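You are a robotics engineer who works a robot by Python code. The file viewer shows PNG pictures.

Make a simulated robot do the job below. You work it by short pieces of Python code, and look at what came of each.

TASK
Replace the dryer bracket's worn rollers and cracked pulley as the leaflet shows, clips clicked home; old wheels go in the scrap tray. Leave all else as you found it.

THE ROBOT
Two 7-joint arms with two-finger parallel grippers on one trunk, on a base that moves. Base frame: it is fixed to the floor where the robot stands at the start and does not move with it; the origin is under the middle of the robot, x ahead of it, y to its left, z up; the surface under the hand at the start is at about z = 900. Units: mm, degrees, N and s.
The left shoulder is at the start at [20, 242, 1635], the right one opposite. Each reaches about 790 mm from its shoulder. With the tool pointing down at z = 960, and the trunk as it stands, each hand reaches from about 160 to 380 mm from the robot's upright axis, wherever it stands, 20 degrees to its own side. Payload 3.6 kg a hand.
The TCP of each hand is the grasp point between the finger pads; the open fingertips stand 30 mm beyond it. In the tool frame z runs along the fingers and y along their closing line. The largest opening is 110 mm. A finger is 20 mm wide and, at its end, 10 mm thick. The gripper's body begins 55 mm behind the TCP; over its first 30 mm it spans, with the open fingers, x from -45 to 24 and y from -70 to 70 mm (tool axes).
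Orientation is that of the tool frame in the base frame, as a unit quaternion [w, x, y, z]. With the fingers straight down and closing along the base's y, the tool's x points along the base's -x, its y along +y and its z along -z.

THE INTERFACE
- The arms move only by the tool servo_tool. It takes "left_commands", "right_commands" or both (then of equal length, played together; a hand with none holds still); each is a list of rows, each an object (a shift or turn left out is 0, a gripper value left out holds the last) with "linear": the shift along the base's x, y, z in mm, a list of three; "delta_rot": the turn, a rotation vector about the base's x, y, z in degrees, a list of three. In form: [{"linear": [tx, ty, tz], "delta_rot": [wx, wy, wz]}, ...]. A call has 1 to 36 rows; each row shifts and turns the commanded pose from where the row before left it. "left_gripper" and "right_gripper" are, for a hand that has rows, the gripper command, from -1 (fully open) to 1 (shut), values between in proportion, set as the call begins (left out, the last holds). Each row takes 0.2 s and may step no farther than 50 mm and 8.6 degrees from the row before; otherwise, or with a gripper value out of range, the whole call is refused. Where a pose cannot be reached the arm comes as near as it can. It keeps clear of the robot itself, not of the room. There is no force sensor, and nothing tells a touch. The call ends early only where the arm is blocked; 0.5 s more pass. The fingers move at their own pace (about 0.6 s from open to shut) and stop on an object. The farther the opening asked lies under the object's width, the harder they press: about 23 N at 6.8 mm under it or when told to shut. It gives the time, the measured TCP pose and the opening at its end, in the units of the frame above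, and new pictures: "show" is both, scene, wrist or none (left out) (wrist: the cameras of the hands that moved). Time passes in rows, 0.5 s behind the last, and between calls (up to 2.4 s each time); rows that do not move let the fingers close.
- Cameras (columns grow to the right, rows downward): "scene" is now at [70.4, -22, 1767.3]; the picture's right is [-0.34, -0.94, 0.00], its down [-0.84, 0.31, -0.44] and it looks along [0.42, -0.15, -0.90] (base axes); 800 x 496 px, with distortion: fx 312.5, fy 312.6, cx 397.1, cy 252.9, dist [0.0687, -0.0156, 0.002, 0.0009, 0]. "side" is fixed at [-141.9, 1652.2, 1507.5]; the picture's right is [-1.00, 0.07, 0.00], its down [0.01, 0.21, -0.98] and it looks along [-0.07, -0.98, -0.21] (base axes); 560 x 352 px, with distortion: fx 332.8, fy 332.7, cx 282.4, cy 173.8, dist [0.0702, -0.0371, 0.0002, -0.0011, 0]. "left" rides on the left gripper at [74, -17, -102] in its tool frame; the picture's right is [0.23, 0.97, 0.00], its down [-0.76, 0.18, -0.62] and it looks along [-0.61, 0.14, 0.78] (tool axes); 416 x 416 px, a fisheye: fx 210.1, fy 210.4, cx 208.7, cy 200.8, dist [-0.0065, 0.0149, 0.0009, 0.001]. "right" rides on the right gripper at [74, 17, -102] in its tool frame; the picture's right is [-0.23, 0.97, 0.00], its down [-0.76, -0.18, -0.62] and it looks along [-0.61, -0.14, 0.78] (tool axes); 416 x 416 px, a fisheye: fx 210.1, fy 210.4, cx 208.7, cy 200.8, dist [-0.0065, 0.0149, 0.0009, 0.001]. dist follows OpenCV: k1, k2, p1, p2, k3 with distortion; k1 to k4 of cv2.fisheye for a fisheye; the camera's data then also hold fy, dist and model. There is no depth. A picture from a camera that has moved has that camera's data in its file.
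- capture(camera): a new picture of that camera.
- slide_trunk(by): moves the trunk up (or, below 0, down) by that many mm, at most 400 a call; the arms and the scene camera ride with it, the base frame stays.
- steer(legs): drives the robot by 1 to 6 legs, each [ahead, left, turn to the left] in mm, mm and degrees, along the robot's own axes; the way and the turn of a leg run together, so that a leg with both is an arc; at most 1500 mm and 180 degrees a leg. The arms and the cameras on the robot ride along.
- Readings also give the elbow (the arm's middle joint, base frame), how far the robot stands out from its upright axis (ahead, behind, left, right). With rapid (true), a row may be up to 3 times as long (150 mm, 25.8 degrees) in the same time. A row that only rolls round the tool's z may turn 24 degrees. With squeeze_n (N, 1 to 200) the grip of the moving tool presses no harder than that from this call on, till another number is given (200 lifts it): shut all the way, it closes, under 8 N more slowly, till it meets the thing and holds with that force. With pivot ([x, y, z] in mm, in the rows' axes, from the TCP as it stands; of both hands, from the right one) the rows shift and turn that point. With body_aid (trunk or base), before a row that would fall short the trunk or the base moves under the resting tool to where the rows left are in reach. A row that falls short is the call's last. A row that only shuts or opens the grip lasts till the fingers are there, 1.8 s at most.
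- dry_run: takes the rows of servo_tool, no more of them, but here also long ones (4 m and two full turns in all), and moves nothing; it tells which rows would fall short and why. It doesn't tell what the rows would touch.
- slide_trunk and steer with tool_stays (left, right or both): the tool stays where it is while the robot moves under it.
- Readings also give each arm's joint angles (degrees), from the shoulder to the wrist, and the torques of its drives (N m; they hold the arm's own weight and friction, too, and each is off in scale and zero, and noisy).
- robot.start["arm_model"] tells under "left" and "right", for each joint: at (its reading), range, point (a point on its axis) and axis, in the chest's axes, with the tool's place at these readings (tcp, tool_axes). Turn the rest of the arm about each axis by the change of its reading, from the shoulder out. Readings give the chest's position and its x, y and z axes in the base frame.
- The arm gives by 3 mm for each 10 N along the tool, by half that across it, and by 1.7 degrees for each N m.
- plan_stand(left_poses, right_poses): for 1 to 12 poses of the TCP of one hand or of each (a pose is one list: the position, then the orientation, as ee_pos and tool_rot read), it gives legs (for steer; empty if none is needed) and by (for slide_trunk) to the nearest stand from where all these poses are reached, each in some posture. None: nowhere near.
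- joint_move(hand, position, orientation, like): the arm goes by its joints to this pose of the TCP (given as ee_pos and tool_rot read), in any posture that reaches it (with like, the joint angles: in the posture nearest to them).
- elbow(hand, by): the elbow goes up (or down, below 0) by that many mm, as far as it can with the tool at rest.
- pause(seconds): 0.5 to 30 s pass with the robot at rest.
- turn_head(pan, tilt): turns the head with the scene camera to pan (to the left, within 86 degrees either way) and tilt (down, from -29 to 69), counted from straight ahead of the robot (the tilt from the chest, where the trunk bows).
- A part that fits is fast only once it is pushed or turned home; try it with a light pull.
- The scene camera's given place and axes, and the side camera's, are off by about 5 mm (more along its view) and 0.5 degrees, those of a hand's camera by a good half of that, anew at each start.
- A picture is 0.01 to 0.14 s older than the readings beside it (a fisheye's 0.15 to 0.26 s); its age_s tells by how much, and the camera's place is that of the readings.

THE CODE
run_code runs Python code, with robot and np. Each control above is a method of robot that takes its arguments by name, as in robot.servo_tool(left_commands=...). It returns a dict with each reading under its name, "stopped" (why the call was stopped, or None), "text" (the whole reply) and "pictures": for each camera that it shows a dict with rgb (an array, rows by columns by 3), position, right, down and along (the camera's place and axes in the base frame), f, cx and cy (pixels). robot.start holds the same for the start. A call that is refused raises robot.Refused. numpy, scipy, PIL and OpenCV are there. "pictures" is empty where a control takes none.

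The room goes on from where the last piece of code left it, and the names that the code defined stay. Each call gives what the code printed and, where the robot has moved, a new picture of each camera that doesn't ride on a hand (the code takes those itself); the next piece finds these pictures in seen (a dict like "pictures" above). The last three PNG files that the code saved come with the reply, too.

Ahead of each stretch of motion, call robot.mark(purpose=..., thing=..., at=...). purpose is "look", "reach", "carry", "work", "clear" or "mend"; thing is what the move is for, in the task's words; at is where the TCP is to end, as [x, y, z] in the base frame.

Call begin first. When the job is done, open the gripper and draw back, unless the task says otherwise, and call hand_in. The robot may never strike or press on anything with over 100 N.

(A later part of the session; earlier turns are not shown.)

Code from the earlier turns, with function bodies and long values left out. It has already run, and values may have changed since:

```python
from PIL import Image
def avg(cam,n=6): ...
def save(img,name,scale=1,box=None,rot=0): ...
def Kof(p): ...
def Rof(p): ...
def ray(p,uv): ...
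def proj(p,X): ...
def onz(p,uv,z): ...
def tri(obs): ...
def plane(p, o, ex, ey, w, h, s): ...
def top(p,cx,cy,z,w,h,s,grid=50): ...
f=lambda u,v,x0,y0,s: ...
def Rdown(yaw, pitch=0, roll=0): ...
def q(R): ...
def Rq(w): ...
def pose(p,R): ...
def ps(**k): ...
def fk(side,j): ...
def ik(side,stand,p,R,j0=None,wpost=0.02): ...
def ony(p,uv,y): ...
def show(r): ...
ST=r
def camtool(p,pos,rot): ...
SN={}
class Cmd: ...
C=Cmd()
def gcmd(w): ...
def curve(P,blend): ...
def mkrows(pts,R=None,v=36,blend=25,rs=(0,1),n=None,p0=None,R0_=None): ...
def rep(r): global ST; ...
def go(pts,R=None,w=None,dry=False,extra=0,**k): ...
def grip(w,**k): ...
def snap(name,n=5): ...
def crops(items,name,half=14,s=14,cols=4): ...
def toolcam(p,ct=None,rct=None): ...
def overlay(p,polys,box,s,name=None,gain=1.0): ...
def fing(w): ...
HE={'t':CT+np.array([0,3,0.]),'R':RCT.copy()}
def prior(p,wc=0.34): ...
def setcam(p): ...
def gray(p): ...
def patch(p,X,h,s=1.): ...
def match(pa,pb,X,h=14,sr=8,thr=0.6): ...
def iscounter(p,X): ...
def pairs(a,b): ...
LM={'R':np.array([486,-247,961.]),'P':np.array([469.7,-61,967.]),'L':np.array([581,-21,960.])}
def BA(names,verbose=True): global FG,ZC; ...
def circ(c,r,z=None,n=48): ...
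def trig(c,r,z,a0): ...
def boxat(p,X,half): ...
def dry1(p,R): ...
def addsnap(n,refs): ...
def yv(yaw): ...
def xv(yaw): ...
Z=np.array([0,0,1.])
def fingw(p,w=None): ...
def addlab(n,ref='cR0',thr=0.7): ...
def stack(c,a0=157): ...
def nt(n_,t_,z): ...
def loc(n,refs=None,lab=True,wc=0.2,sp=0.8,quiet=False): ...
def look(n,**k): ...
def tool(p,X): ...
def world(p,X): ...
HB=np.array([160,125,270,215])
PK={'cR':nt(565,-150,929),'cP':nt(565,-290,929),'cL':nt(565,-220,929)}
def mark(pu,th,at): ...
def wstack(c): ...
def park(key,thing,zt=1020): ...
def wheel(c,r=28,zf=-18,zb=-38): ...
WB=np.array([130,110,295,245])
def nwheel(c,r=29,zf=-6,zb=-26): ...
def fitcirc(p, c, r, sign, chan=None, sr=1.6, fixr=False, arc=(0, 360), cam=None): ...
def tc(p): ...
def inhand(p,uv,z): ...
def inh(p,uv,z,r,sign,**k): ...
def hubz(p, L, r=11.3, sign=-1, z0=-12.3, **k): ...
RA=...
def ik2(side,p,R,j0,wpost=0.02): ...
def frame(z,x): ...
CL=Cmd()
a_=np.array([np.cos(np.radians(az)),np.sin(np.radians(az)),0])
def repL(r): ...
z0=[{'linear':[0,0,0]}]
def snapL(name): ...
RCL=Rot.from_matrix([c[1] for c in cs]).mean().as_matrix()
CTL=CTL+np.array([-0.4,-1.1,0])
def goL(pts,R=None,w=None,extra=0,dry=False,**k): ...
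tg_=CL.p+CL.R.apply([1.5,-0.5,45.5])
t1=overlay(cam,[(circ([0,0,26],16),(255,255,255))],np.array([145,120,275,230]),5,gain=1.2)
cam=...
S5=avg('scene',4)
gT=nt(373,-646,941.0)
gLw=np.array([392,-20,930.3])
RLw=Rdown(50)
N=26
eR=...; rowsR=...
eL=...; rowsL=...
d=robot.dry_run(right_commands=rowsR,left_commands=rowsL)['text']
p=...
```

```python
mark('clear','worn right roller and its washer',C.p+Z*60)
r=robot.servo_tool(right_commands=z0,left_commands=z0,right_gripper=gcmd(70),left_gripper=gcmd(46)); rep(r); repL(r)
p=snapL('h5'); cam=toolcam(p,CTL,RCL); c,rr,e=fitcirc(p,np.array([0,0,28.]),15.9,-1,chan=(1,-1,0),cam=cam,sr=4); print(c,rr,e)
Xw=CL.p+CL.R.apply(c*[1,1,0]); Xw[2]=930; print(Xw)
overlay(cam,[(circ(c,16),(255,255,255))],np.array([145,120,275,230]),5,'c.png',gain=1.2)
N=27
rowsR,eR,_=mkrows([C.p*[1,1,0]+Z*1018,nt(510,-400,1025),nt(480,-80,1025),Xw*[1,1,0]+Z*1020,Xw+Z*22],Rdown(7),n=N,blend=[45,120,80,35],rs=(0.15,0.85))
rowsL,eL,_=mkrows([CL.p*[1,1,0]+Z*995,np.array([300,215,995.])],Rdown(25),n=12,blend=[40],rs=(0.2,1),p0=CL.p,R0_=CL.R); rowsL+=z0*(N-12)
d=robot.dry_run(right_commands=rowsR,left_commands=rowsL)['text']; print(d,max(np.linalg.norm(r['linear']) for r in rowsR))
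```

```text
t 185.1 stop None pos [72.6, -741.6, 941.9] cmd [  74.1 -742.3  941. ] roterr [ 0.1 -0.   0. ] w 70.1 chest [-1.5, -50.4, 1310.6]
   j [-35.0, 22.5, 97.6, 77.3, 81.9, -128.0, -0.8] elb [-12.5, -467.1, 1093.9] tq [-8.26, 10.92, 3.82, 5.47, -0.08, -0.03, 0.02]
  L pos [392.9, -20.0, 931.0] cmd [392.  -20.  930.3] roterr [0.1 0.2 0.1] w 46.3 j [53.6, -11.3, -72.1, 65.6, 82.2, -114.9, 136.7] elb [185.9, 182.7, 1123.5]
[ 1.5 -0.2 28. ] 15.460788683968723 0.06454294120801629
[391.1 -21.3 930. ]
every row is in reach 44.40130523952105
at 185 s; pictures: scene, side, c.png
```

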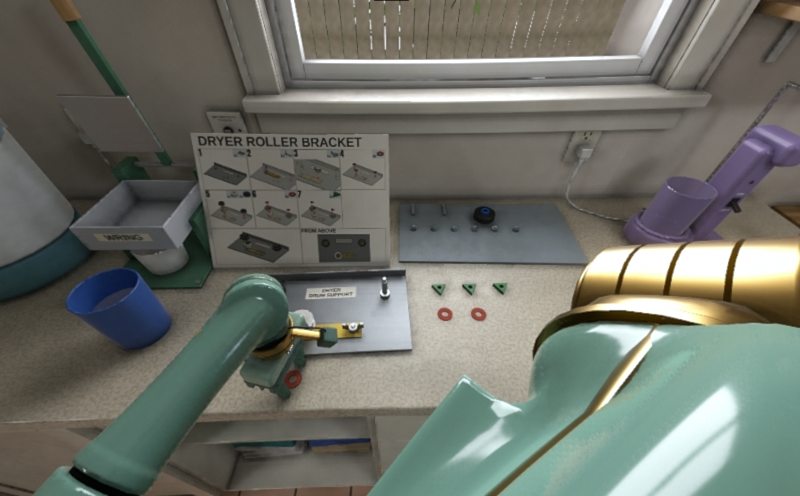

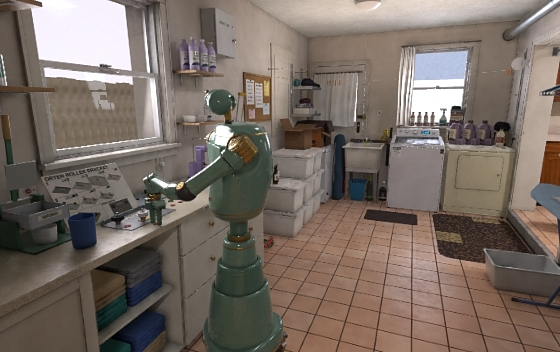

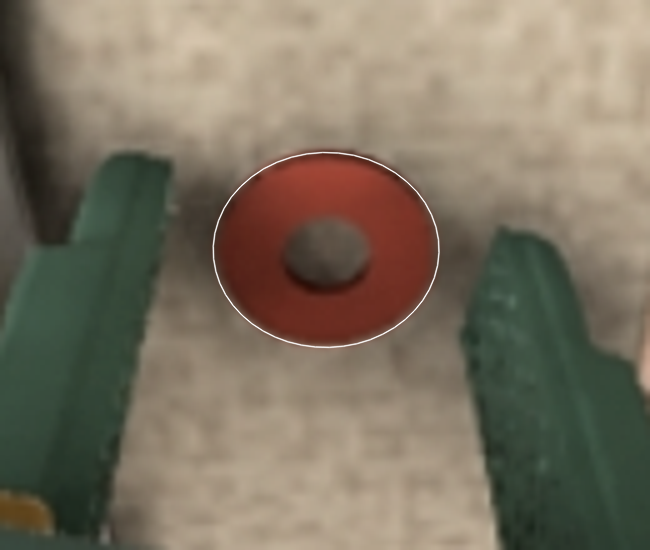

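```python
mark('reach','lower washer of the right roller',Xw)
r=robot.servo_tool(right_commands=rowsR[:6],left_commands=rowsL[:6]) if False else None
r=robot.servo_tool(right_commands=rowsR+z0,left_commands=rowsL+z0); C.p,C.R,CL.p,CL.R=eR,Rdown(7),eL,Rdown(25); rep(r); repL(r)
REFS=['R0','R1','a2','cR0','cP0','cL0']
p=look('k0')
RED=(1,-1,0)
def findw(p,X,z=899.7):
    c,rr,e=fitcirc(p,np.r_[X[:2],z],15.9,-1,chan=RED,sr=4); c2,r2,e2=fitcirc(p,c,15.9,-1,chan=RED); print('   washer',c2,'r %.2f e %.2f'%(r2,e2),'rel hand',c2-p['T']); return c2
c=findw(p,Xw); overlay(p,[(circ(c,16),(255,255,255))]+fingw(p),WB-[0,15,0,15],5,'c.png',gain=1.2);
```

```text
t 191.0 stop None pos [390.6, -18.9, 951.5] cmd [391.1 -21.3 952. ] roterr [-0.   0.2 -0.1] w 70.1 chest [-1.3, -49.9, 1310.9]
   j [42.2, 23.3, -56.4, 103.5, 94.4, -132.3, 121.7] elb [322.2, -296.5, 1088.2] tq [13.39, -0.05, 4.84, 5.11, -0.14, 0.05, 0.0]
  L pos [299.8, 215.3, 995.1] cmd [300. 215. 995.] roterr [0.1 0.1 0.2] w 46.3 j [49.0, 32.2, -58.6, 110.9, 105.5, -133.1, 117.6] elb [77.7, 390.6, 1129.1]
   snap k0 cam in tool [  74.9   16.2 -100.8] tcp by cam [390.  -19.1 949. ]
   loc k0 T [391.57 -19.95 951.9 ] -cmd [ 0.45  1.33 -0.1 ] rot [-0.02  0.13  0.05] n 51 0 rms 0.25
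   washer [392.5 -19.7 899.7] r 15.93 e 0.09 rel hand [  0.9   0.3 -52.2]
at 191 s; pictures: scene, side, c.png
```

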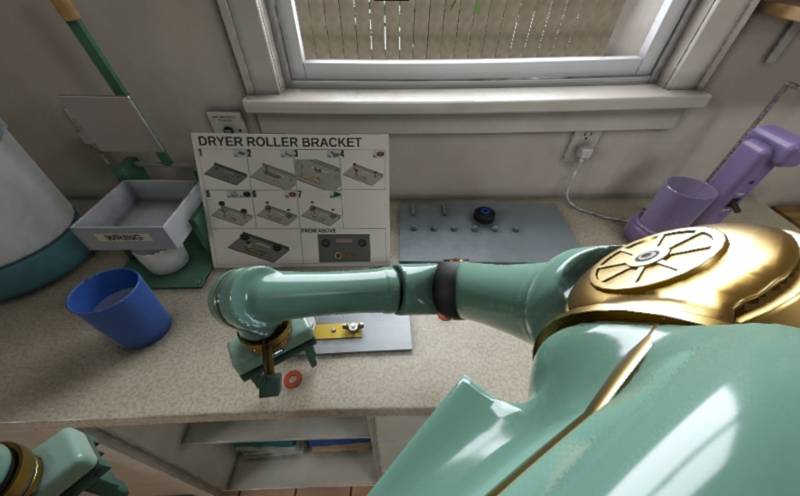

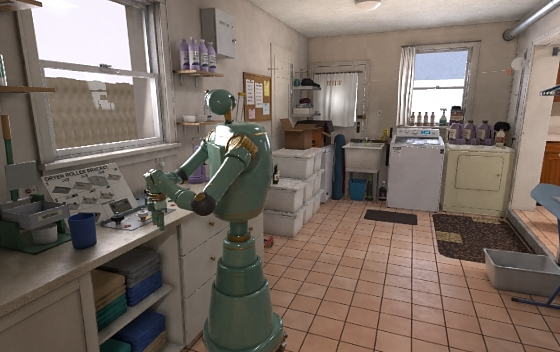

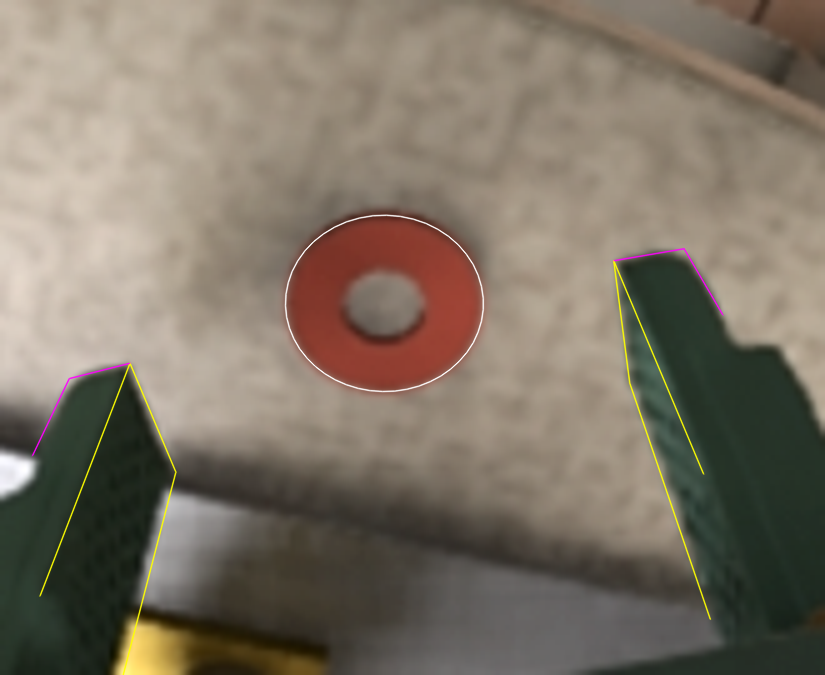

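```python
def washer_in_hand(p,z=29.8):
    cam=tc(p); c0,_,_=fitcirc(p,np.array([0,0,z]),15.9,-1,chan=RED,cam=cam,sr=4)
    a,ra,ea=fitcirc(p,c0,15.9,-1,chan=RED,cam=cam,arc=(115,246),fixr=True)
    b,rb,eb=fitcirc(p,c0,6.35,1,chan=RED,cam=cam,arc=(-80,81),fixr=True)
    n_,_,_=fitcirc(p,c0+Z*2.6,15.9,-1,chan=RED,cam=cam,arc=(-60,61),fixr=True)
    with np.printoptions(precision=2): print('   washer in hand: far rim',a,'near bore',b,'near rim',n_)
    return (a+b)/2
print('ref wR1',tool(SN['wR1'],LM['R'])); washer_in_hand(SN['wRp'],26.3)
g=C.p+(c-p['T'])*[1,1,0]; g[2]=929.2
go([g],v=12,w=44); grip(0)
p=snap('k1'); t1=overlay(p,[],HB,6,gain=1.2); h=washer_in_hand(p)
if 29<ST['right_gripper_width']<33:
    hov=LM['R']*[1,1,0]-C.R.apply(h*[1,1,0])+Z*(LM['R'][2]+32.4+6); mark('carry','lower washer of the right roller',hov-Z*52)
    go([C.p*[1,1,0]+Z*1022,hov*[1,1,0]+Z*1022,hov],blend=[35,14],v=32,extra=2)
    p=look('k2'); h=washer_in_hand(p); print('hole - axle',world(p,h)-LM['R'])
    t2=overlay(p,[([LM['R']],(255,0,255))],HB,6,gain=1.2); Image.fromarray(np.hstack([t1,t2])).save('c.png')
```

```text
ref wR1 [-0.3  0.1 16.7]
   washer in hand: far rim [-0.39 -0.14 26.3 ] near bore [-0.38 -0.2  26.3 ] near rim [-0.85 -0.43 28.9 ]
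t 191.9 stop None pos [391.9, -19.9, 929.9] cmd [392.  -21.  929.2] roterr [-0.   0.2 -0.1] w 44.0 chest [-1.4, -49.9, 1310.7]
   j [38.8, 22.1, -54.8, 101.1, 88.9, -129.5, 116.9] elb [307.8, -295.1, 1074.6] tq [12.48, 1.01, 4.54, 4.68, -0.17, -0.08, -0.01]
t 192.5 stop None pos [391.8, -19.9, 929.9] cmd [392.  -21.  929.2] roterr [-0.   0.2 -0.1] w 30.9 chest [-1.2, -50.0, 1310.7]
   j [38.9, 22.1, -54.9, 101.1, 88.8, -129.6, 117.1] elb [307.8, -293.7, 1074.1] tq [12.62, -0.47, 4.34, 5.33, -0.05, 0.16, -0.02]
   snap k1 cam in tool [  75.2   15.9 -101. ] tcp by cam [390.9 -20.4 927.6]
   washer in hand: far rim [-1.55 -0.14 29.8 ] near bore [-1.27 -0.18 29.8 ] near rim [-2.11 -0.32 32.4 ]
t 195.8 stop None pos [482.1, -244.6, 1004.0] cmd [ 483.9 -243.3 1002.7] roterr [ 0.  0. -0.] w 31.0 chest [-0.6, -50.1, 1311.8]
   j [30.5, 53.0, -28.7, 108.3, 106.3, -129.1, 92.5] elb [292.1, -455.8, 1144.9] tq [11.67, 8.15, 5.49, 4.07, -0.01, -0.02, -0.02]
   snap k2 cam in tool [  73.2   15.9 -102.8] tcp by cam [ 483.2 -244.8 1003.5]
   loc k2 T [ 482.66 -244.21 1003.47] -cmd [-1.28 -0.88  0.82] rot [0.1  0.02 0.01] n 60 4 rms 0.23
   washer in hand: far rim [-1.94 -0.39 29.8 ] near bore [-1.02 -0.3  29.8 ] near rim [-1.65 -0.11 32.4 ]
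hole - axle [-1.2 -1.   9.4]
at 196 s; pictures: scene, side, c.png
```

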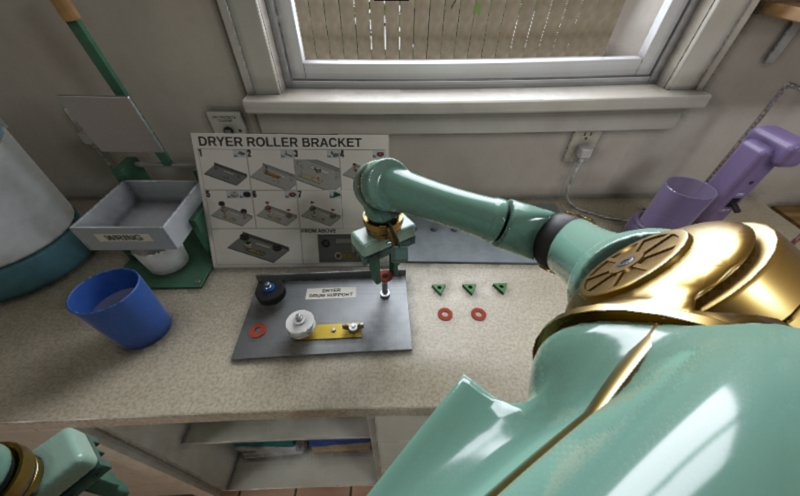

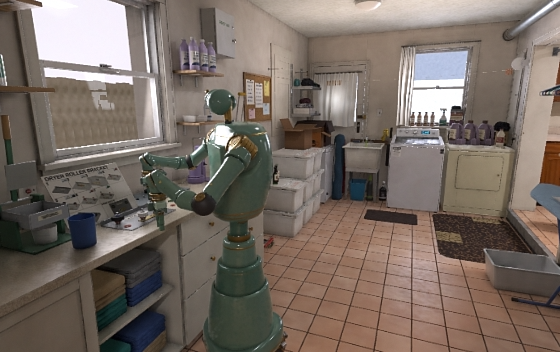

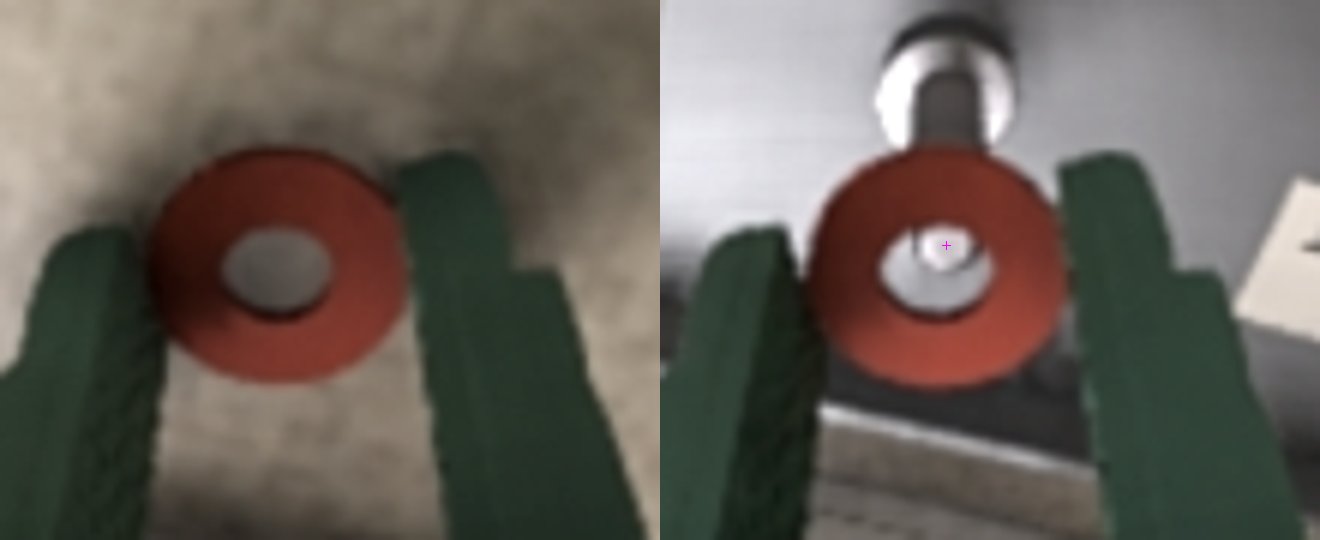

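```python
d=np.array([0.9,0.8,0]); go([C.p+d-Z*2,C.p+d-Z*13],blend=1,n=4,extra=1)
p=look('k3'); e=world(p,h)-LM['R']; print('hole - axle',e,'lag',p['T'][2]-C.p[2]); washer_in_hand(p)
t1=overlay(p,[([LM['R']],(255,0,255))],HB,6,gain=1.2)
if p['T'][2]-C.p[2]<1.8:
    d=-e*[.8,.8,0]; go([C.p+d-Z*2,C.p+d-Z*13],blend=1,n=4)
    if ST['right_ee_pos'][2]-C.p[2]<3: go([C.p*[1,1,0]+Z*949.5],n=5,extra=1)
    p=look('k4'); washer_in_hand(p); print('hole - axle',world(p,h)-LM['R'])
    t2=overlay(p,[([LM['R']],(255,0,255))],HB,6,gain=1.2); Image.fromarray(np.hstack([t1,t2])).save('c.png')
```

```text
t 197.3 stop None pos [484.0, -244.5, 989.7] cmd [ 484.8 -242.5  989.7] roterr [-0.   0.1 -0. ] w 31.0 chest [-0.6, -50.2, 1311.8]
   j [29.1, 51.6, -28.4, 106.9, 103.2, -127.4, 90.3] elb [290.0, -449.7, 1136.5] tq [12.55, 7.97, 5.5, 3.55, 0.03, -0.1, 0.02]
   snap k3 cam in tool [  75.    18.  -102.8] tcp by cam [ 483.1 -242.9  989.2]
   loc k3 T [ 483.58 -242.78  989.66] -cmd [-1.26 -0.25  0.01] rot [0.12 0.03 0.01] n 49 4 rms 0.18
hole - axle [-0.3  0.4 -4.4] lag 0.007105694828851483
   washer in hand: far rim [-1.99 -0.6  29.8 ] near bore [-1.5  -0.18 29.8 ] near rim [-1.83 -0.13 32.4 ]
t 198.5 stop None pos [484.5, -243.0, 976.6] cmd [ 485.1 -242.9  976.7] roterr [ 0.1  0.1 -0. ] w 31.0 chest [-0.6, -50.0, 1311.8]
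   j [27.5, 50.7, -27.9, 105.8, 100.4, -125.5, 87.8] elb [283.8, -449.2, 1128.9] tq [11.3, 7.98, 5.92, 3.56, -0.24, -0.19, 0.01]
t 199.9 stop None pos [483.7, -244.0, 949.9] cmd [ 485.1 -242.9  949.5] roterr [-0.   0.1 -0. ] w 31.0 chest [-0.5, -50.1, 1311.6]
   j [24.3, 47.6, -26.3, 103.1, 94.4, -122.7, 83.5] elb [274.8, -440.2, 1112.4] tq [12.01, 7.52, 5.1, 4.28, -0.09, -0.16, 0.06]
   snap k4 cam in tool [  73.7   16.3 -102.3] tcp by cam [ 484.3 -243.9  948.8]
   loc k4 T [ 483.66 -243.83  950.16] -cmd [-1.41 -0.96  0.66] rot [0.11 0.05 0.02] n 38 3 rms 0.17
   washer in hand: far rim [-1.41 -0.22 29.8 ] near bore [-1.24 -1.13 29.8 ] near rim [-1.55  0.11 32.4 ]
hole - axle [ -0.2  -0.6 -43.9]
at 200 s; pictures: scene, side, c.png
```

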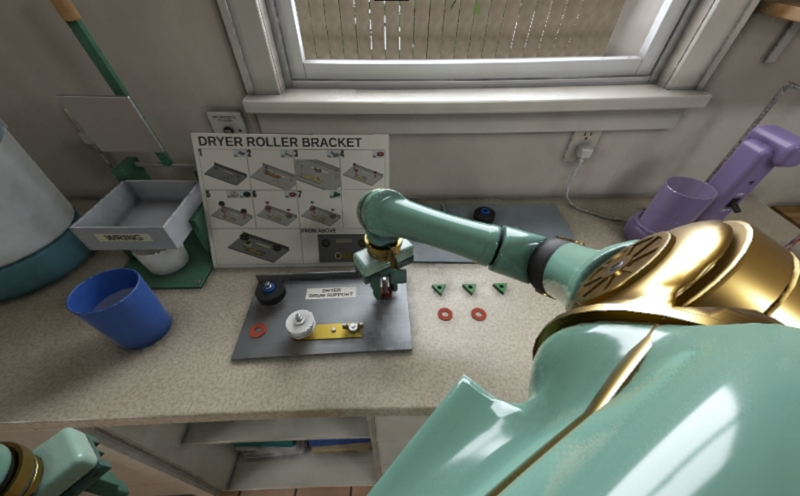

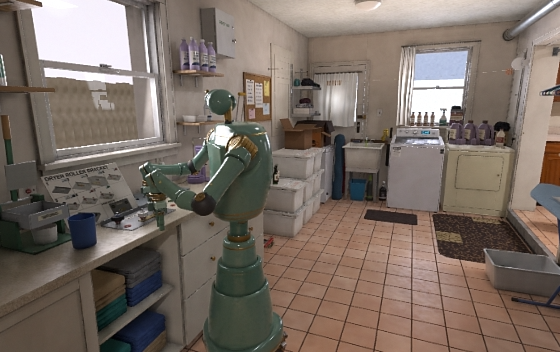

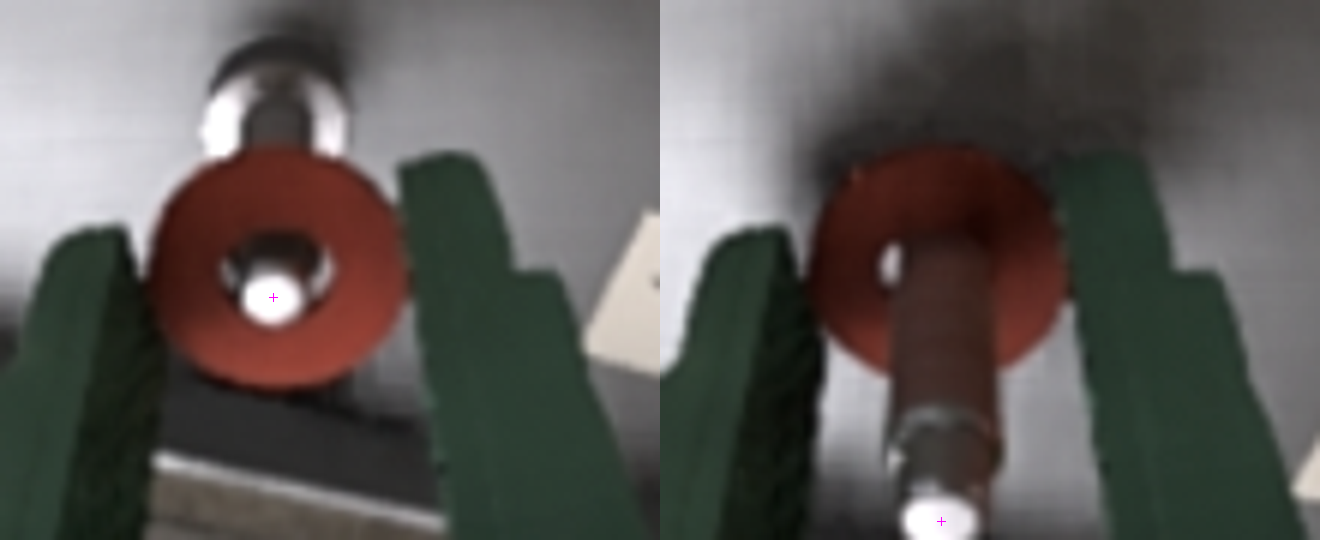

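```python
mark('clear','lower washer of the right roller',C.p+Z*60)
grip(46); p=look('k5'); t1=overlay(p,[(circ(LM['R']-Z*45.8,16),(255,255,255))],HB,6,gain=1.4)
pa=SN['nA0']; c,rr,e=fitcirc(pa,onz(pa,[f(310,255,130,95,4)],938.4)[0],11.3,-1,chan=(0,0,1),arc=(-130,85)); print('A',c,rr,e)
cA=c*[1,1,0]+Z*922.3; gA=cA-RA.apply([0,0,22])+[0.5,0.2,0]; mark('reach','new roller for the right axle',gA)
pts=[C.p*[1,1,0]+Z*1018,nt(570,-200,1018),gA*[1,1,0]+Z*1010,gA+Z*28]
kw=dict(v=38,blend=[18,80,30],rs=(0.2,0.85))
rows,_,_=mkrows(pts,RA,**kw); d=robot.dry_run(right_commands=rows+[{'linear':[0,0,-29]}])['text']; print(len(rows),d)
if 'short' not in d:
    go(pts,RA,w=76,extra=2,**kw)
    p=look('nA1',refs=['R1'],lab=False); c,rr,e=fitcirc(p,c,11.3,-1,chan=(0,0,1),arc=(-130,85),sr=3); print('A',c,rr,e)
    t2=overlay(p,nwheel(c)+fingw(p),WB-[0,15,0,15],4,gain=1.8); Image.fromarray(np.hstack([t1,t2])).save('c.png')
```

```text
t 200.6 stop None pos [483.6, -243.2, 950.3] cmd [ 485.1 -242.9  949.5] roterr [-0.   0.1 -0. ] w 46.1 chest [-0.5, -50.1, 1311.6]
   j [24.2, 47.8, -26.3, 103.2, 94.5, -122.6, 83.5] elb [273.9, -443.8, 1115.3] tq [11.97, 8.17, 5.43, 4.45, 0.0, -0.11, 0.02]
   snap k5 cam in tool [  74.5   15.9 -101.3] tcp by cam [ 483.4 -243.6  948.3]
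   loc k5 T [ 483.88 -244.66  949.03] -cmd [-1.18 -1.78 -0.47] rot [0.04 0.06 0.01] n 38 3 rms 0.19
A [ 611.4 -603.2  938.4] 11.404199339171663 0.07190888140271959
17 every row is in reach
t 204.5 stop None pos [605.1, -599.1, 972.8] cmd [ 605.6 -600.4  971.2] roterr [ 0.1 -0.2  0.1] w 75.7 chest [-0.5, -50.2, 1311.8]
   j [24.4, 60.4, -1.2, 51.7, 76.0, -84.5, 36.2] elb [272.1, -491.3, 1176.7] tq [9.63, 15.68, 4.32, 4.48, -0.18, 0.21, -0.04]
   snap nA1 cam in tool [  73.6   15.5 -102.5] tcp by cam [ 605.7 -600.2  972.3]
   loc nA1 T [ 605.39 -599.81  972.23] -cmd [-0.26  0.56  1.01] rot [ 0.08 -0.15  0.09] n 0 0 rms 0.00
A [ 611.2 -602.6  938.4] 11.384908629630416 0.07183605294833445
at 205 s; pictures: scene, side, c.png
```

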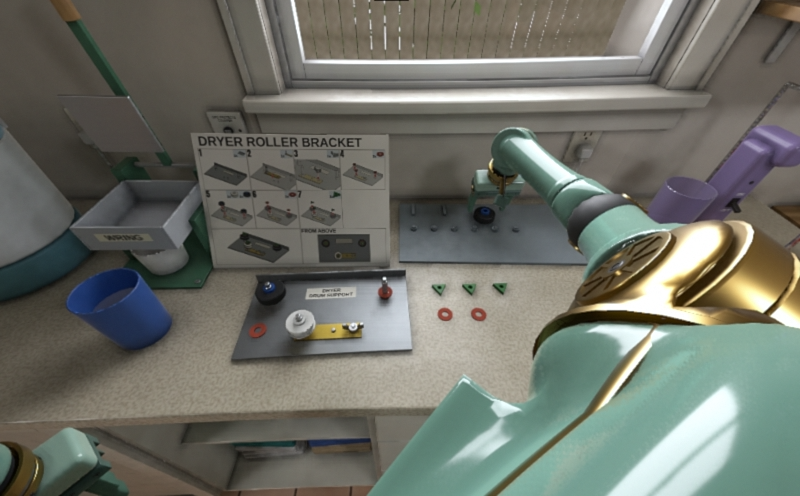

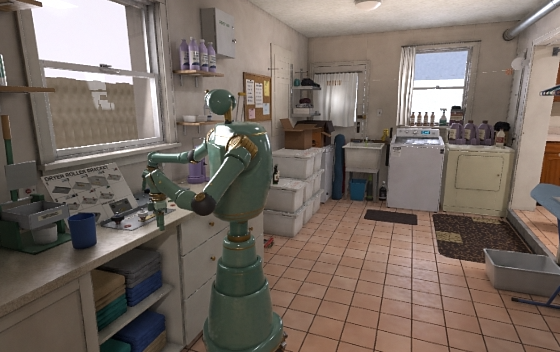

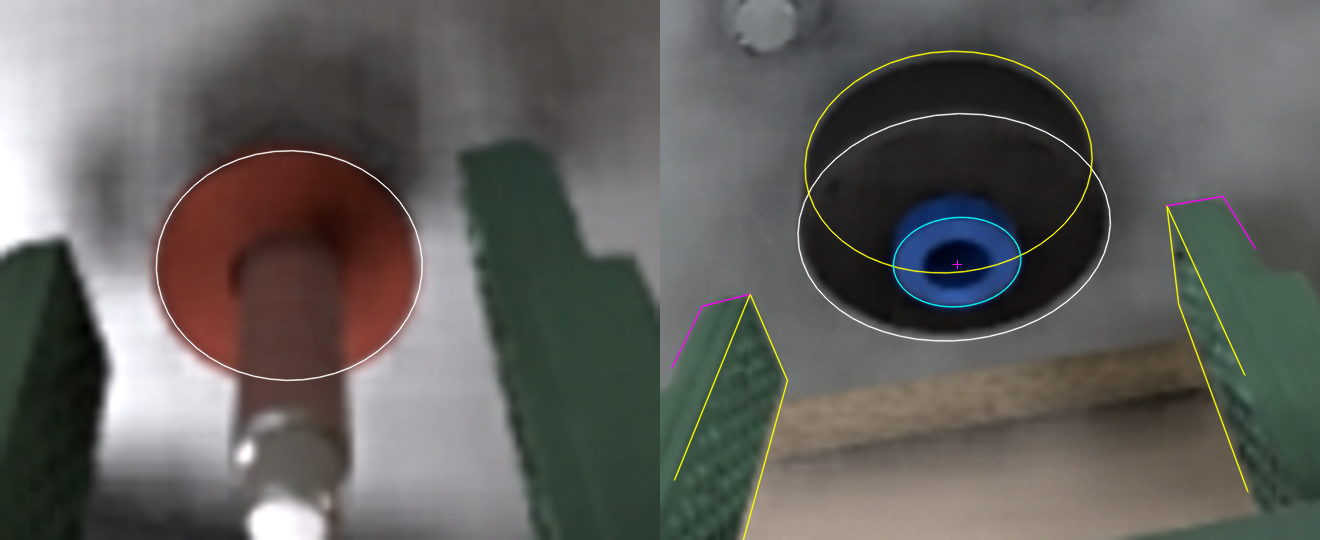

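```python
go([gA+[0,-0.2,0]],v=12); grip(0)
def hub_lean(p,uv=None):
    # hub top in a frame with the world's axes at the TCP; height chosen so that the hub is centred between the pads
    R=p['cmdR'].as_matrix(); cam=toolcam(p,R@HE['t'],R@HE['R']); out=[]
    for z in (-3,-5,-7):
        c0=R@np.array([0,0,22.])*[1,1,0]+Z*z
        c,r,e=fitcirc(p,c0,11.3,-1,chan=(-.5,-.5,1),cam=cam,arc=(-120,75),sr=4); c,r,e=fitcirc(p,c,6.2,1,chan=(0,0,1),cam=cam,sr=1.5)
        c2,r2,e2=fitcirc(p,c,11.3,-1,chan=(0,0,1),cam=cam); out.append(np.r_[R.T@c,r,R.T@c2,r2])
    out=np.array(out)
    with np.printoptions(precision=2): print(out)
    y=(out[:,1]+out[:,5])/2; k=np.polyfit(y,(out[:,:3]+out[:,4:7])/2,1); return k[1]+k[0]*0.02
p=look('nA2',refs=['R1'],lab=False); hA=hub_lean(p); print(hA,world(p,hA)); t1=overlay(p,[],WB,4,gain=1.8)
if 55<ST['right_gripper_width']<59:
    off=RA.apply(hA); hov=LM['R']+Z*(33.5+6)-off; mark('carry','new roller for the right axle',hov-Z*52)
    go([C.p*[1,1,0]+Z*1020,nt(560,-170,1028),hov+Z*18,hov],blend=[45,70,12],v=38,extra=2)
    p=look('nA3'); hA2=hub_lean(p); print(hA2,'bore - axle',world(p,hA)-LM['R'],world(p,hA2)-LM['R'])
    t2=overlay(p,[([LM['R']],(255,0,255)),(circ(LM['R']-Z*45.8,16),(255,255,255))],WB-[0,30,0,30],4,gain=1.4); Image.fromarray(np.hstack([t1,t2])).save('c.png')
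```

```text
t 205.5 stop None pos [604.1, -601.4, 943.2] cmd [ 605.6 -600.6  943.2] roterr [ 0.2 -0.   0.1] w 75.7 chest [-0.5, -50.3, 1311.8]
   j [26.5, 57.8, -2.7, 46.0, 73.0, -79.5, 31.5] elb [279.2, -482.5, 1170.2] tq [10.08, 15.31, 3.91, 4.27, -0.18, 0.19, 0.03]
t 206.9 stop None pos [604.3, -601.0, 943.6] cmd [ 605.6 -600.6  943.2] roterr [ 0.2 -0.   0.1] w 56.7 chest [-0.7, -50.2, 1311.8]
   j [26.6, 57.7, -2.7, 45.9, 72.9, -79.6, 31.6] elb [282.2, -481.8, 1167.6] tq [9.52, 14.47, 3.91, 4.46, 0.01, 0.2, 0.0]
   snap nA2 cam in tool [  73.6   16.4 -102.3] tcp by cam [ 605.2 -601.3  942.8]
   loc nA2 T [ 604.94 -601.12  943.29] -cmd [-0.71 -0.55  0.07] rot [ 0.1  -0.06  0.08] n 0 0 rms 0.00
[[-2.45  0.5   3.95  6.   -2.37  0.44  3.92 11.06]
 [-4.43  0.02  6.7   6.15 -4.37 -0.03  6.68 11.33]
 [-6.41 -0.46  9.44  6.31 -6.35 -0.51  9.42 11.63]]
[-4.3  0.   6.5] [ 610.6 -603.5  938.4]
t 210.6 stop None pos [479.7, -239.8, 1009.2] cmd [ 479.7 -241.  1008.6] roterr [ 0.2 -0.   0.1] w 56.7 chest [-0.8, -49.3, 1308.4]
   j [24.9, 52.0, -28.9, 120.6, 86.2, -129.4, 128.3] elb [274.3, -460.5, 1130.3] tq [10.69, 7.02, 5.26, 4.14, -0.41, -0.15, -0.03]
   snap nA3 cam in tool [  75.3   15.5 -101.3] tcp by cam [ 479.1 -240.4 1007. ]
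   loc nA3 T [ 479.18 -239.42 1007.8 ] -cmd [-0.56  1.53 -0.84] rot [ 0.05 -0.16  0.22] n 54 4 rms 0.24
[[-2.44  0.45  3.95  5.87 -2.39  0.49  3.93 10.94]
 [-4.42 -0.03  6.69  6.02 -4.37  0.01  6.68 11.23]
 [-6.41 -0.51  9.44  6.18 -6.35 -0.47  9.42 11.51]]
[-4.3  0.   6.5] bore - axle [-0.5  1.6 38.7] [-0.5  1.6 38.7]
at 211 s; pictures: scene, side, c.png
```

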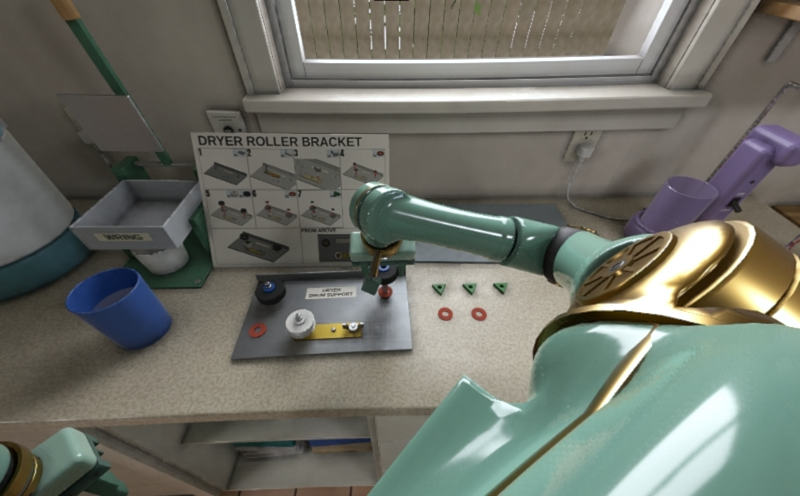

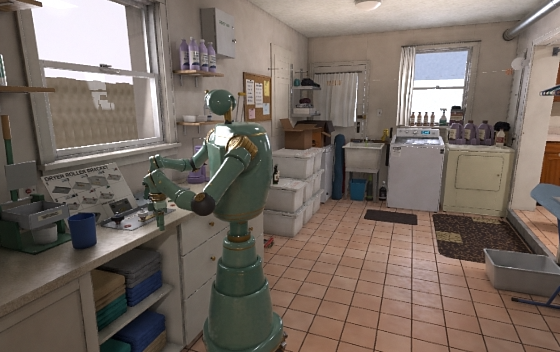

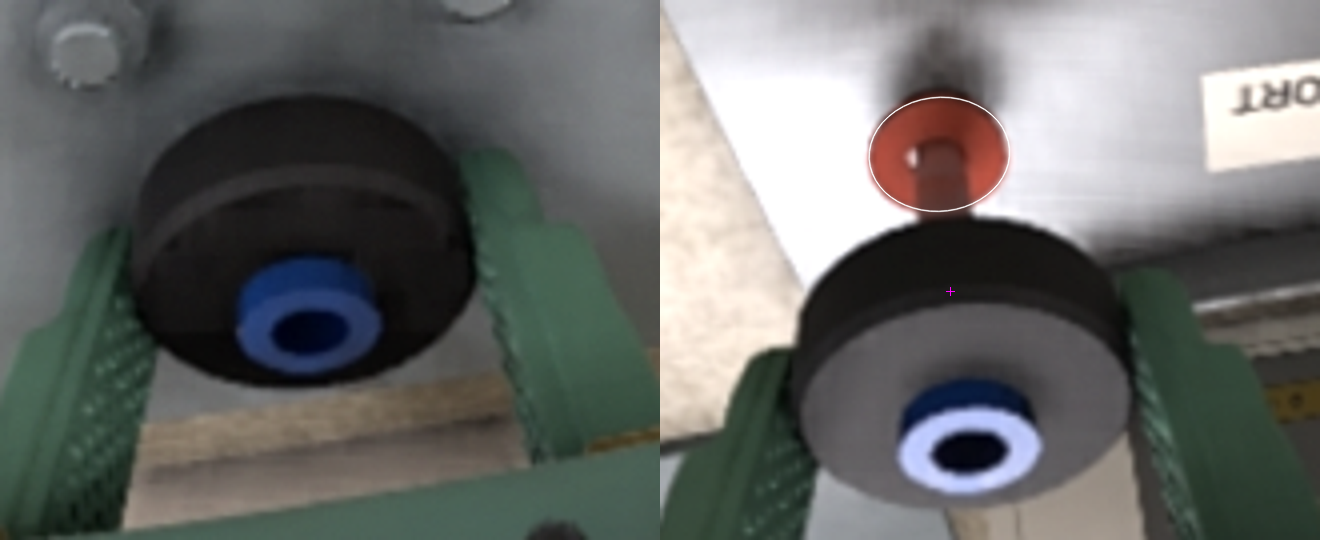

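```python
d=np.array([0.4,-1.1,0]); go([C.p+d-Z*2,C.p+d-Z*14],blend=1,n=5,extra=1)
p=look('nA4'); e=world(p,hA)-LM['R']; lag=p['T'][2]-C.p[2]; print('bore - axle',e,'lag',lag)
if lag<1.5:
    d=-e*[.7,.7,0]; go([C.p+d-Z*2,C.p+d-Z*13],blend=1,n=4)
    lag=ST['right_ee_pos'][2]-C.p[2]; print('lag',lag)
    if lag<3.2: go([C.p*[1,1,0]+Z*(LM['R'][2]-12.5-off[2]-2.5)],n=6,extra=1)
p=look('nA5'); print('hub top - axle tip',world(p,hA)-LM['R']); print(hub_lean(p))
overlay(p,[([LM['R']],(255,0,255)),(circ(LM['R']-Z*12.4,11.3),(255,255,0))],WB,6,'c.png',gain=1.4);
```

```text
t 211.9 stop None pos [478.7, -241.9, 993.9] cmd [ 480.1 -242.1  994.6] roterr [0.1 0.  0.1] w 56.7 chest [-0.8, -49.4, 1308.4]
   j [22.8, 51.5, -28.6, 119.6, 82.6, -126.4, 125.6] elb [270.0, -459.9, 1122.6] tq [10.69, 7.02, 5.41, 3.98, -0.37, -0.13, 0.0]
   snap nA4 cam in tool [  73.1   15.9 -102.6] tcp by cam [ 479.8 -242.8  993.6]
   loc nA4 T [ 478.48 -240.81  994.31] -cmd [-1.66  1.25 -0.34] rot [ 0.07 -0.12  0.26] n 47 4 rms 0.23
bore - axle [-1.2  0.2 25.2] lag -0.3351693928482291
t 213.1 stop None pos [479.0, -242.5, 981.4] cmd [ 481.  -242.2  981.6] roterr [ 0.3 -0.   0.2] w 56.7 chest [-0.8, -49.0, 1308.4]
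   j [21.4, 50.8, -28.6, 118.4, 79.3, -123.6, 123.3] elb [266.5, -454.7, 1117.7] tq [9.89, 7.5, 5.23, 3.27, -0.69, -0.46, -0.03]
lag -0.24117735622269265
t 214.5 stop None pos [479.8, -240.5, 958.2] cmd [ 481.  -242.2  954.1] roterr [ 0.2 -0.2  0.3] w 56.7 chest [-1.7, -51.2, 1309.7]
   j [19.3, 49.2, -29.3, 115.6, 73.4, -118.7, 119.5] elb [258.9, -452.4, 1109.5] tq [7.58, 6.79, 3.32, 2.68, 0.0, 0.07, 0.04]
   snap nA5 cam in tool [  73.8   16.6 -102.7] tcp by cam [ 480.5 -240.5  957.8]
   loc nA5 T [ 479.33 -240.81  957.15] -cmd [-1.68  1.37  3.01] rot [ 0.13 -0.25  0.24] n 36 4 rms 0.25
hub top - axle tip [ -0.4   0.2 -12. ]
[[-2.81  0.36  4.07  6.35 -2.39  0.48  3.93 10.94]
 [-4.8  -0.12  6.82  6.51 -4.37 -0.    6.68 11.23]
 [-6.79 -0.6   9.57  6.68 -6.36 -0.48  9.43 11.52]]
[-4.3  0.   6.3]
at 215 s; pictures: scene, side, c.png
```

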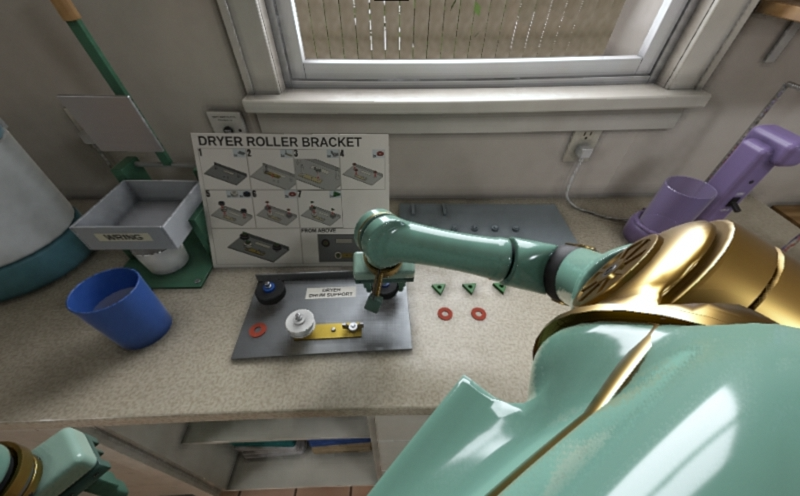

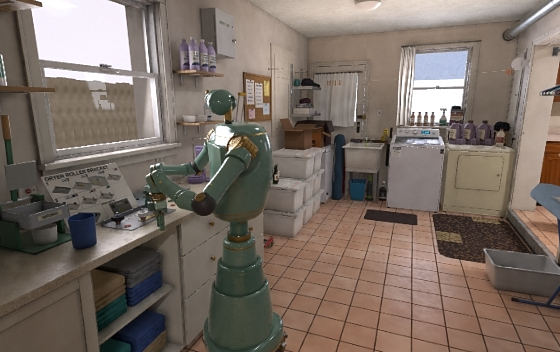

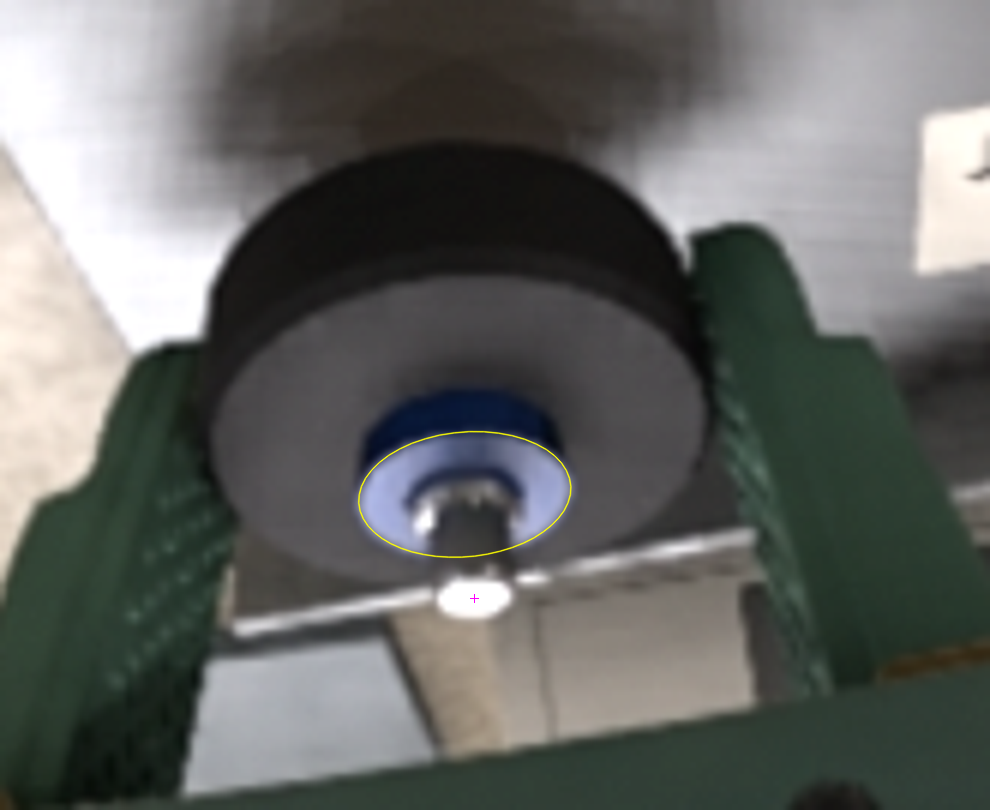

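```python
mark('clear','new roller for the right axle',C.p+Z*55)
go([C.p+Z*3+[-.8,.6,0]],w=74,n=1,extra=1)
WP={'R':findw(SN['wRq'],PK['wR']),'P':findw(SN['wPq'],PK['wP']+[-2,0,0]),'L':np.array([517.1,20.5,908.])}
R7=Rdown(7); REFS3=['R0','R1','a2','cR0','cP0','cL0','cPq']
def pick_washer(k,thing,zt=1015,zc=929.2,first=18):
    X=WP[k]; mark('reach',thing,X*[1,1,0]+Z*zc)
    go([C.p*[1,1,0]+Z*zt,X*[1,1,0]+Z*zt,X*[1,1,0]+Z*(zc+18)],R7,w=None,blend=[first,35],v=36,rs=(0.2,0.85),extra=1)
    p=look('u'+k+'0',refs=REFS3); c=findw(p,X,X[2])
    g=C.p+(c-p['T'])*[.8,.8,0]; g[2]=zc
    go([g],v=12,w=42); grip(0)
    p=snap('u'+k+'1'); h=washer_in_hand(p); return p,h
def hover_washer(k,h,thing,zt=1022):
    hov=LM[k]*[1,1,0]-C.R.apply(h*[1,1,0])+Z*(LM[k][2]+32.4+5)+[.8,0,0]; mark('carry',thing,hov-Z*18)
    go([C.p*[1,1,0]+Z*zt,hov*[1,1,0]+Z*zt,hov],blend=[35,14],v=36,extra=2)
    p=look('u'+k+'2',refs=REFS3); washer_in_hand(p); e=world(p,h)-LM[k]; print('hole - axle',e); return p,e
p,h=pick_washer('R','washer of the right roller'); t1=overlay(p,[],HB,6,gain=1.2)
if 29<ST['right_gripper_width']<33:
    p,e=hover_washer('R',h,'washer of the right roller')
    t2=overlay(p,[([LM['R']],(255,0,255))],HB,6,gain=1.2); Image.fromarray(np.hstack([t1,t2])).save('c.png')
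```

```text
t 215.2 stop None pos [477.7, -241.7, 956.8] cmd [ 480.2 -241.6  957.1] roterr [ 0.2 -0.2  0.3] w 73.9 chest [-0.3, -50.7, 1310.2]
   j [19.2, 49.2, -29.4, 115.9, 73.4, -118.8, 119.8] elb [258.9, -452.4, 1109.5] tq [10.41, 7.49, 5.19, 4.24, -0.38, -0.12, 0.01]
   washer [ 390.  -340.8  899.7] r 15.95 e 0.08 rel hand [  0.9   0.2 -29.7]
   washer [ 359.7 -405.2  899.7] r 15.95 e 0.06 rel hand [ -1.3  -0.5 -29.8]
t 217.6 stop None pos [390.5, -339.7, 947.0] cmd [ 390.  -340.8  947.2] roterr [ 0.1 -0.1  0.1] w 73.9 chest [-2.1, -49.5, 1310.7]
   j [-15.8, 65.1, -0.8, 122.1, 90.9, -102.9, 74.6] elb [186.0, -540.0, 1176.7] tq [5.28, 9.99, 5.42, 4.01, -0.12, 0.02, 0.05]
   snap uR0 cam in tool [  74.6   18.5 -103.2] tcp by cam [ 389.9 -337.6  946.9]
   loc uR0 T [ 390.56 -338.61  946.96] -cmd [ 0.54  2.2  -0.24] rot [ 0.19 -0.07  0.11] n 73 1 rms 0.18
   washer [ 390.  -340.8  899.7] r 15.88 e 0.05 rel hand [ -0.6  -2.2 -47.3]
t 218.4 stop None pos [388.5, -340.3, 930.8] cmd [ 389.6 -342.6  929.2] roterr [ 0.1 -0.2  0.1] w 41.9 chest [-2.2, -50.0, 1310.5]
   j [-15.9, 62.3, -1.5, 120.2, 87.8, -102.3, 72.4] elb [178.5, -536.9, 1162.7] tq [4.95, 9.18, 3.85, 3.99, 0.32, 0.05, 0.09]
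t 219.1 stop None pos [388.1, -340.4, 930.9] cmd [ 389.6 -342.6  929.2] roterr [ 0.1 -0.3 -0. ] w 30.9 chest [-2.3, -49.9, 1310.5]
   j [-16.1, 62.4, -1.4, 120.3, 87.7, -102.2, 72.4] elb [177.1, -537.4, 1162.3] tq [5.35, 9.41, 4.73, 3.11, -0.07, 0.08, 0.01]
   snap uR1 cam in tool [  74.2   16.7 -100.9] tcp by cam [ 388.1 -340.   928.5]
   washer in hand: far rim [-0.79 -0.29 29.8 ] near bore [-0.69 -0.31 29.8 ] near rim [-1.64 -0.6  32.4 ]
t 221.5 stop None pos [481.7, -243.5, 1003.0] cmd [ 485.4 -243.1 1001.7] roterr [ 0.1 -0.2 -0. ] w 30.9 chest [-1.8, -49.9, 1310.8]
   j [30.6, 53.2, -29.2, 108.7, 105.7, -128.2, 92.2] elb [290.5, -456.6, 1145.2] tq [11.42, 8.41, 5.86, 4.1, -0.01, -0.03, 0.01]
   snap uR2 cam in tool [  74.2   16.3 -100.7] tcp by cam [ 481.8 -243.5 1000.4]
   loc uR2 T [ 481.79 -242.77 1001.45] -cmd [-3.6   0.34 -0.21] rot [ 0.17 -0.22  0.13] n 97 4 rms 0.20
   washer in hand: far rim [-1.34 -0.39 29.8 ] near bore [-0.86 -0.52 29.8 ] near rim [-0.87 -0.35 32.4 ]
hole - axle [-2.7  0.4  7.4]
at 221 s; pictures: scene, side, c.png
```

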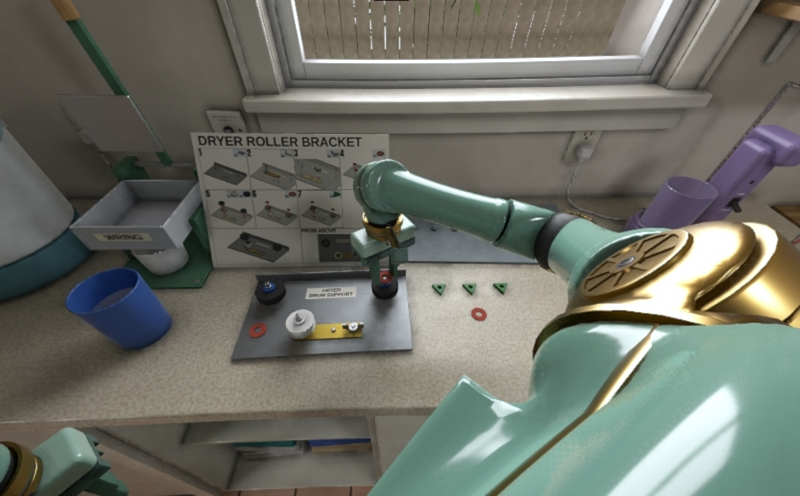

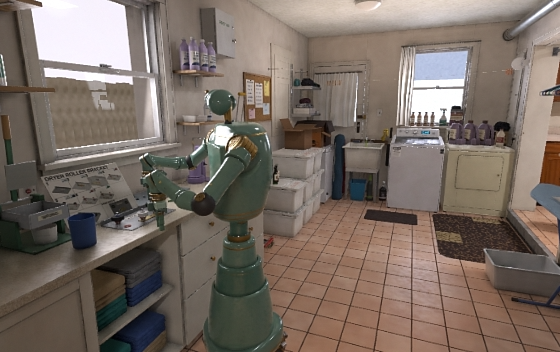

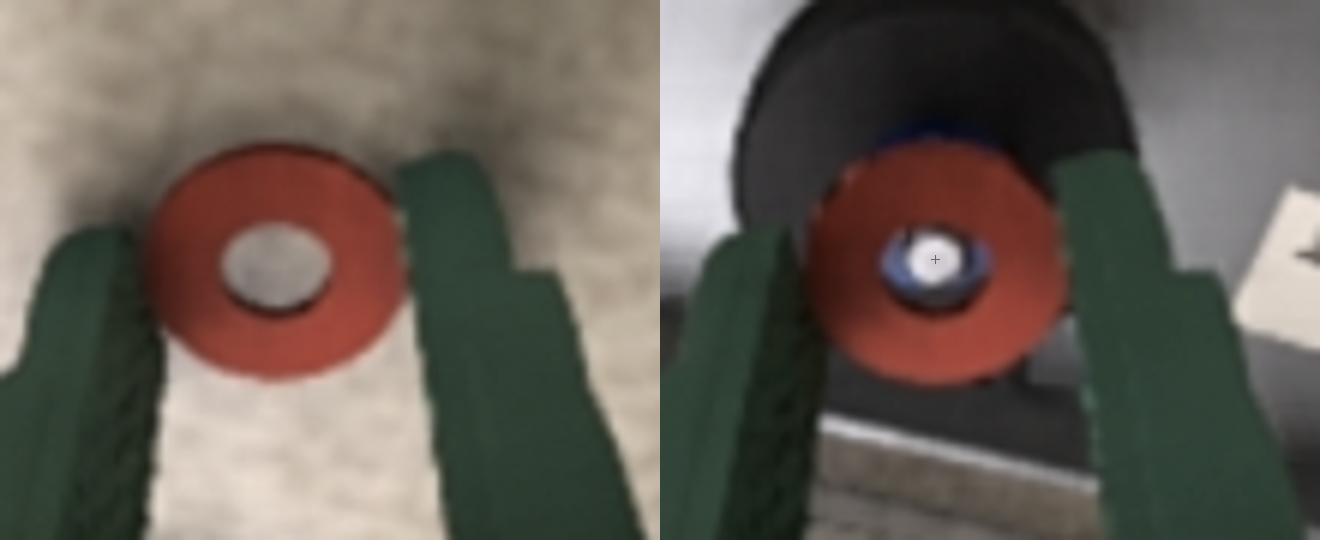

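```python
def seat_washer(k,h,e,thing):
    d=-e*[.85,.85,0]; go([C.p+d-Z*1.5,C.p+d-Z*11.5],blend=1,n=4,extra=1)
    p=look('u'+k+'3',refs=REFS3); e=world(p,h)-LM[k]; lag=p['T'][2]-C.p[2]; print('hole - axle',e,'lag',lag)
    t1=overlay(p,[([LM[k]],(255,0,255))],HB,6,gain=1.2)
    if e[2]>-2.3: Image.fromarray(t1).save('c.png'); return False
    d=-e*[.8,.8,0]; go([C.p+d-Z*1,C.p+d+Z*(-9.9-e[2])],blend=1,n=3)
    mark('clear',thing,C.p+Z*30); grip(44)
    p=look('u'+k+'4',refs=REFS3); c,r,_=fitcirc(p,LM[k]-Z*9.7,15.9,-1,chan=RED,arc=(-65,80),fixr=True,sr=2.5); print('seated washer - axle',c-LM[k])
    t2=overlay(p,[([LM[k]],(255,0,255)),(circ(LM[k]-Z*9.7,16),(255,255,255))],HB,6,gain=1.2); Image.fromarray(np.hstack([t1,t2])).save('c.png'); return True
print(seat_washer('R',h,e,'washer of the right roller'))
```

```text
t 222.9 stop None pos [485.0, -244.1, 990.2] cmd [ 487.7 -243.5  990.2] roterr [ 0.1 -0.2 -0. ] w 30.9 chest [-1.9, -50.1, 1310.8]
   j [29.5, 51.9, -28.8, 106.8, 103.0, -126.8, 89.7] elb [289.9, -453.6, 1136.4] tq [11.89, 7.33, 5.58, 3.56, -0.16, 0.05, -0.05]
   snap uR3 cam in tool [  74.    18.4 -101.9] tcp by cam [ 485.  -242.   988.8]
   loc uR3 T [ 485.72 -243.43  989.81] -cmd [-1.95  0.05 -0.35] rot [ 0.1  -0.24  0.11] n 82 4 rms 0.16
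hole - axle [ 1.3 -0.3 -4.2] lag -0.3479748442945265
t 223.8 stop None pos [484.9, -243.0, 985.5] cmd [ 486.7 -243.3  984.5] roterr [ 0.1 -0.1  0.1] w 30.9 chest [-2.0, -50.0, 1310.8]
   j [28.9, 51.6, -28.7, 106.5, 102.0, -126.1, 89.1] elb [288.2, -448.5, 1134.8] tq [11.29, 7.24, 5.43, 3.97, -0.25, 0.04, 0.04]
t 224.3 stop None pos [485.3, -242.9, 985.0] cmd [ 486.7 -243.3  984.5] roterr [ 0.1 -0.1  0.1] w 44.0 chest [-1.9, -50.1, 1310.8]
   j [28.9, 51.5, -28.7, 106.4, 101.9, -126.1, 89.0] elb [286.2, -452.1, 1131.3] tq [11.55, 7.4, 5.74, 3.94, -0.01, 0.02, 0.03]
   snap uR4 cam in tool [  74.1   16.2 -100.9] tcp by cam [ 485.5 -243.   982.6]
   loc uR4 T [ 485.18 -243.06  984.01] -cmd [-1.49  0.21 -0.49] rot [ 0.12 -0.17  0.11] n 84 4 rms 0.14
seated washer - axle [ 1.   0.  -9.7]
True
at 224 s; pictures: scene, side, c.png
```

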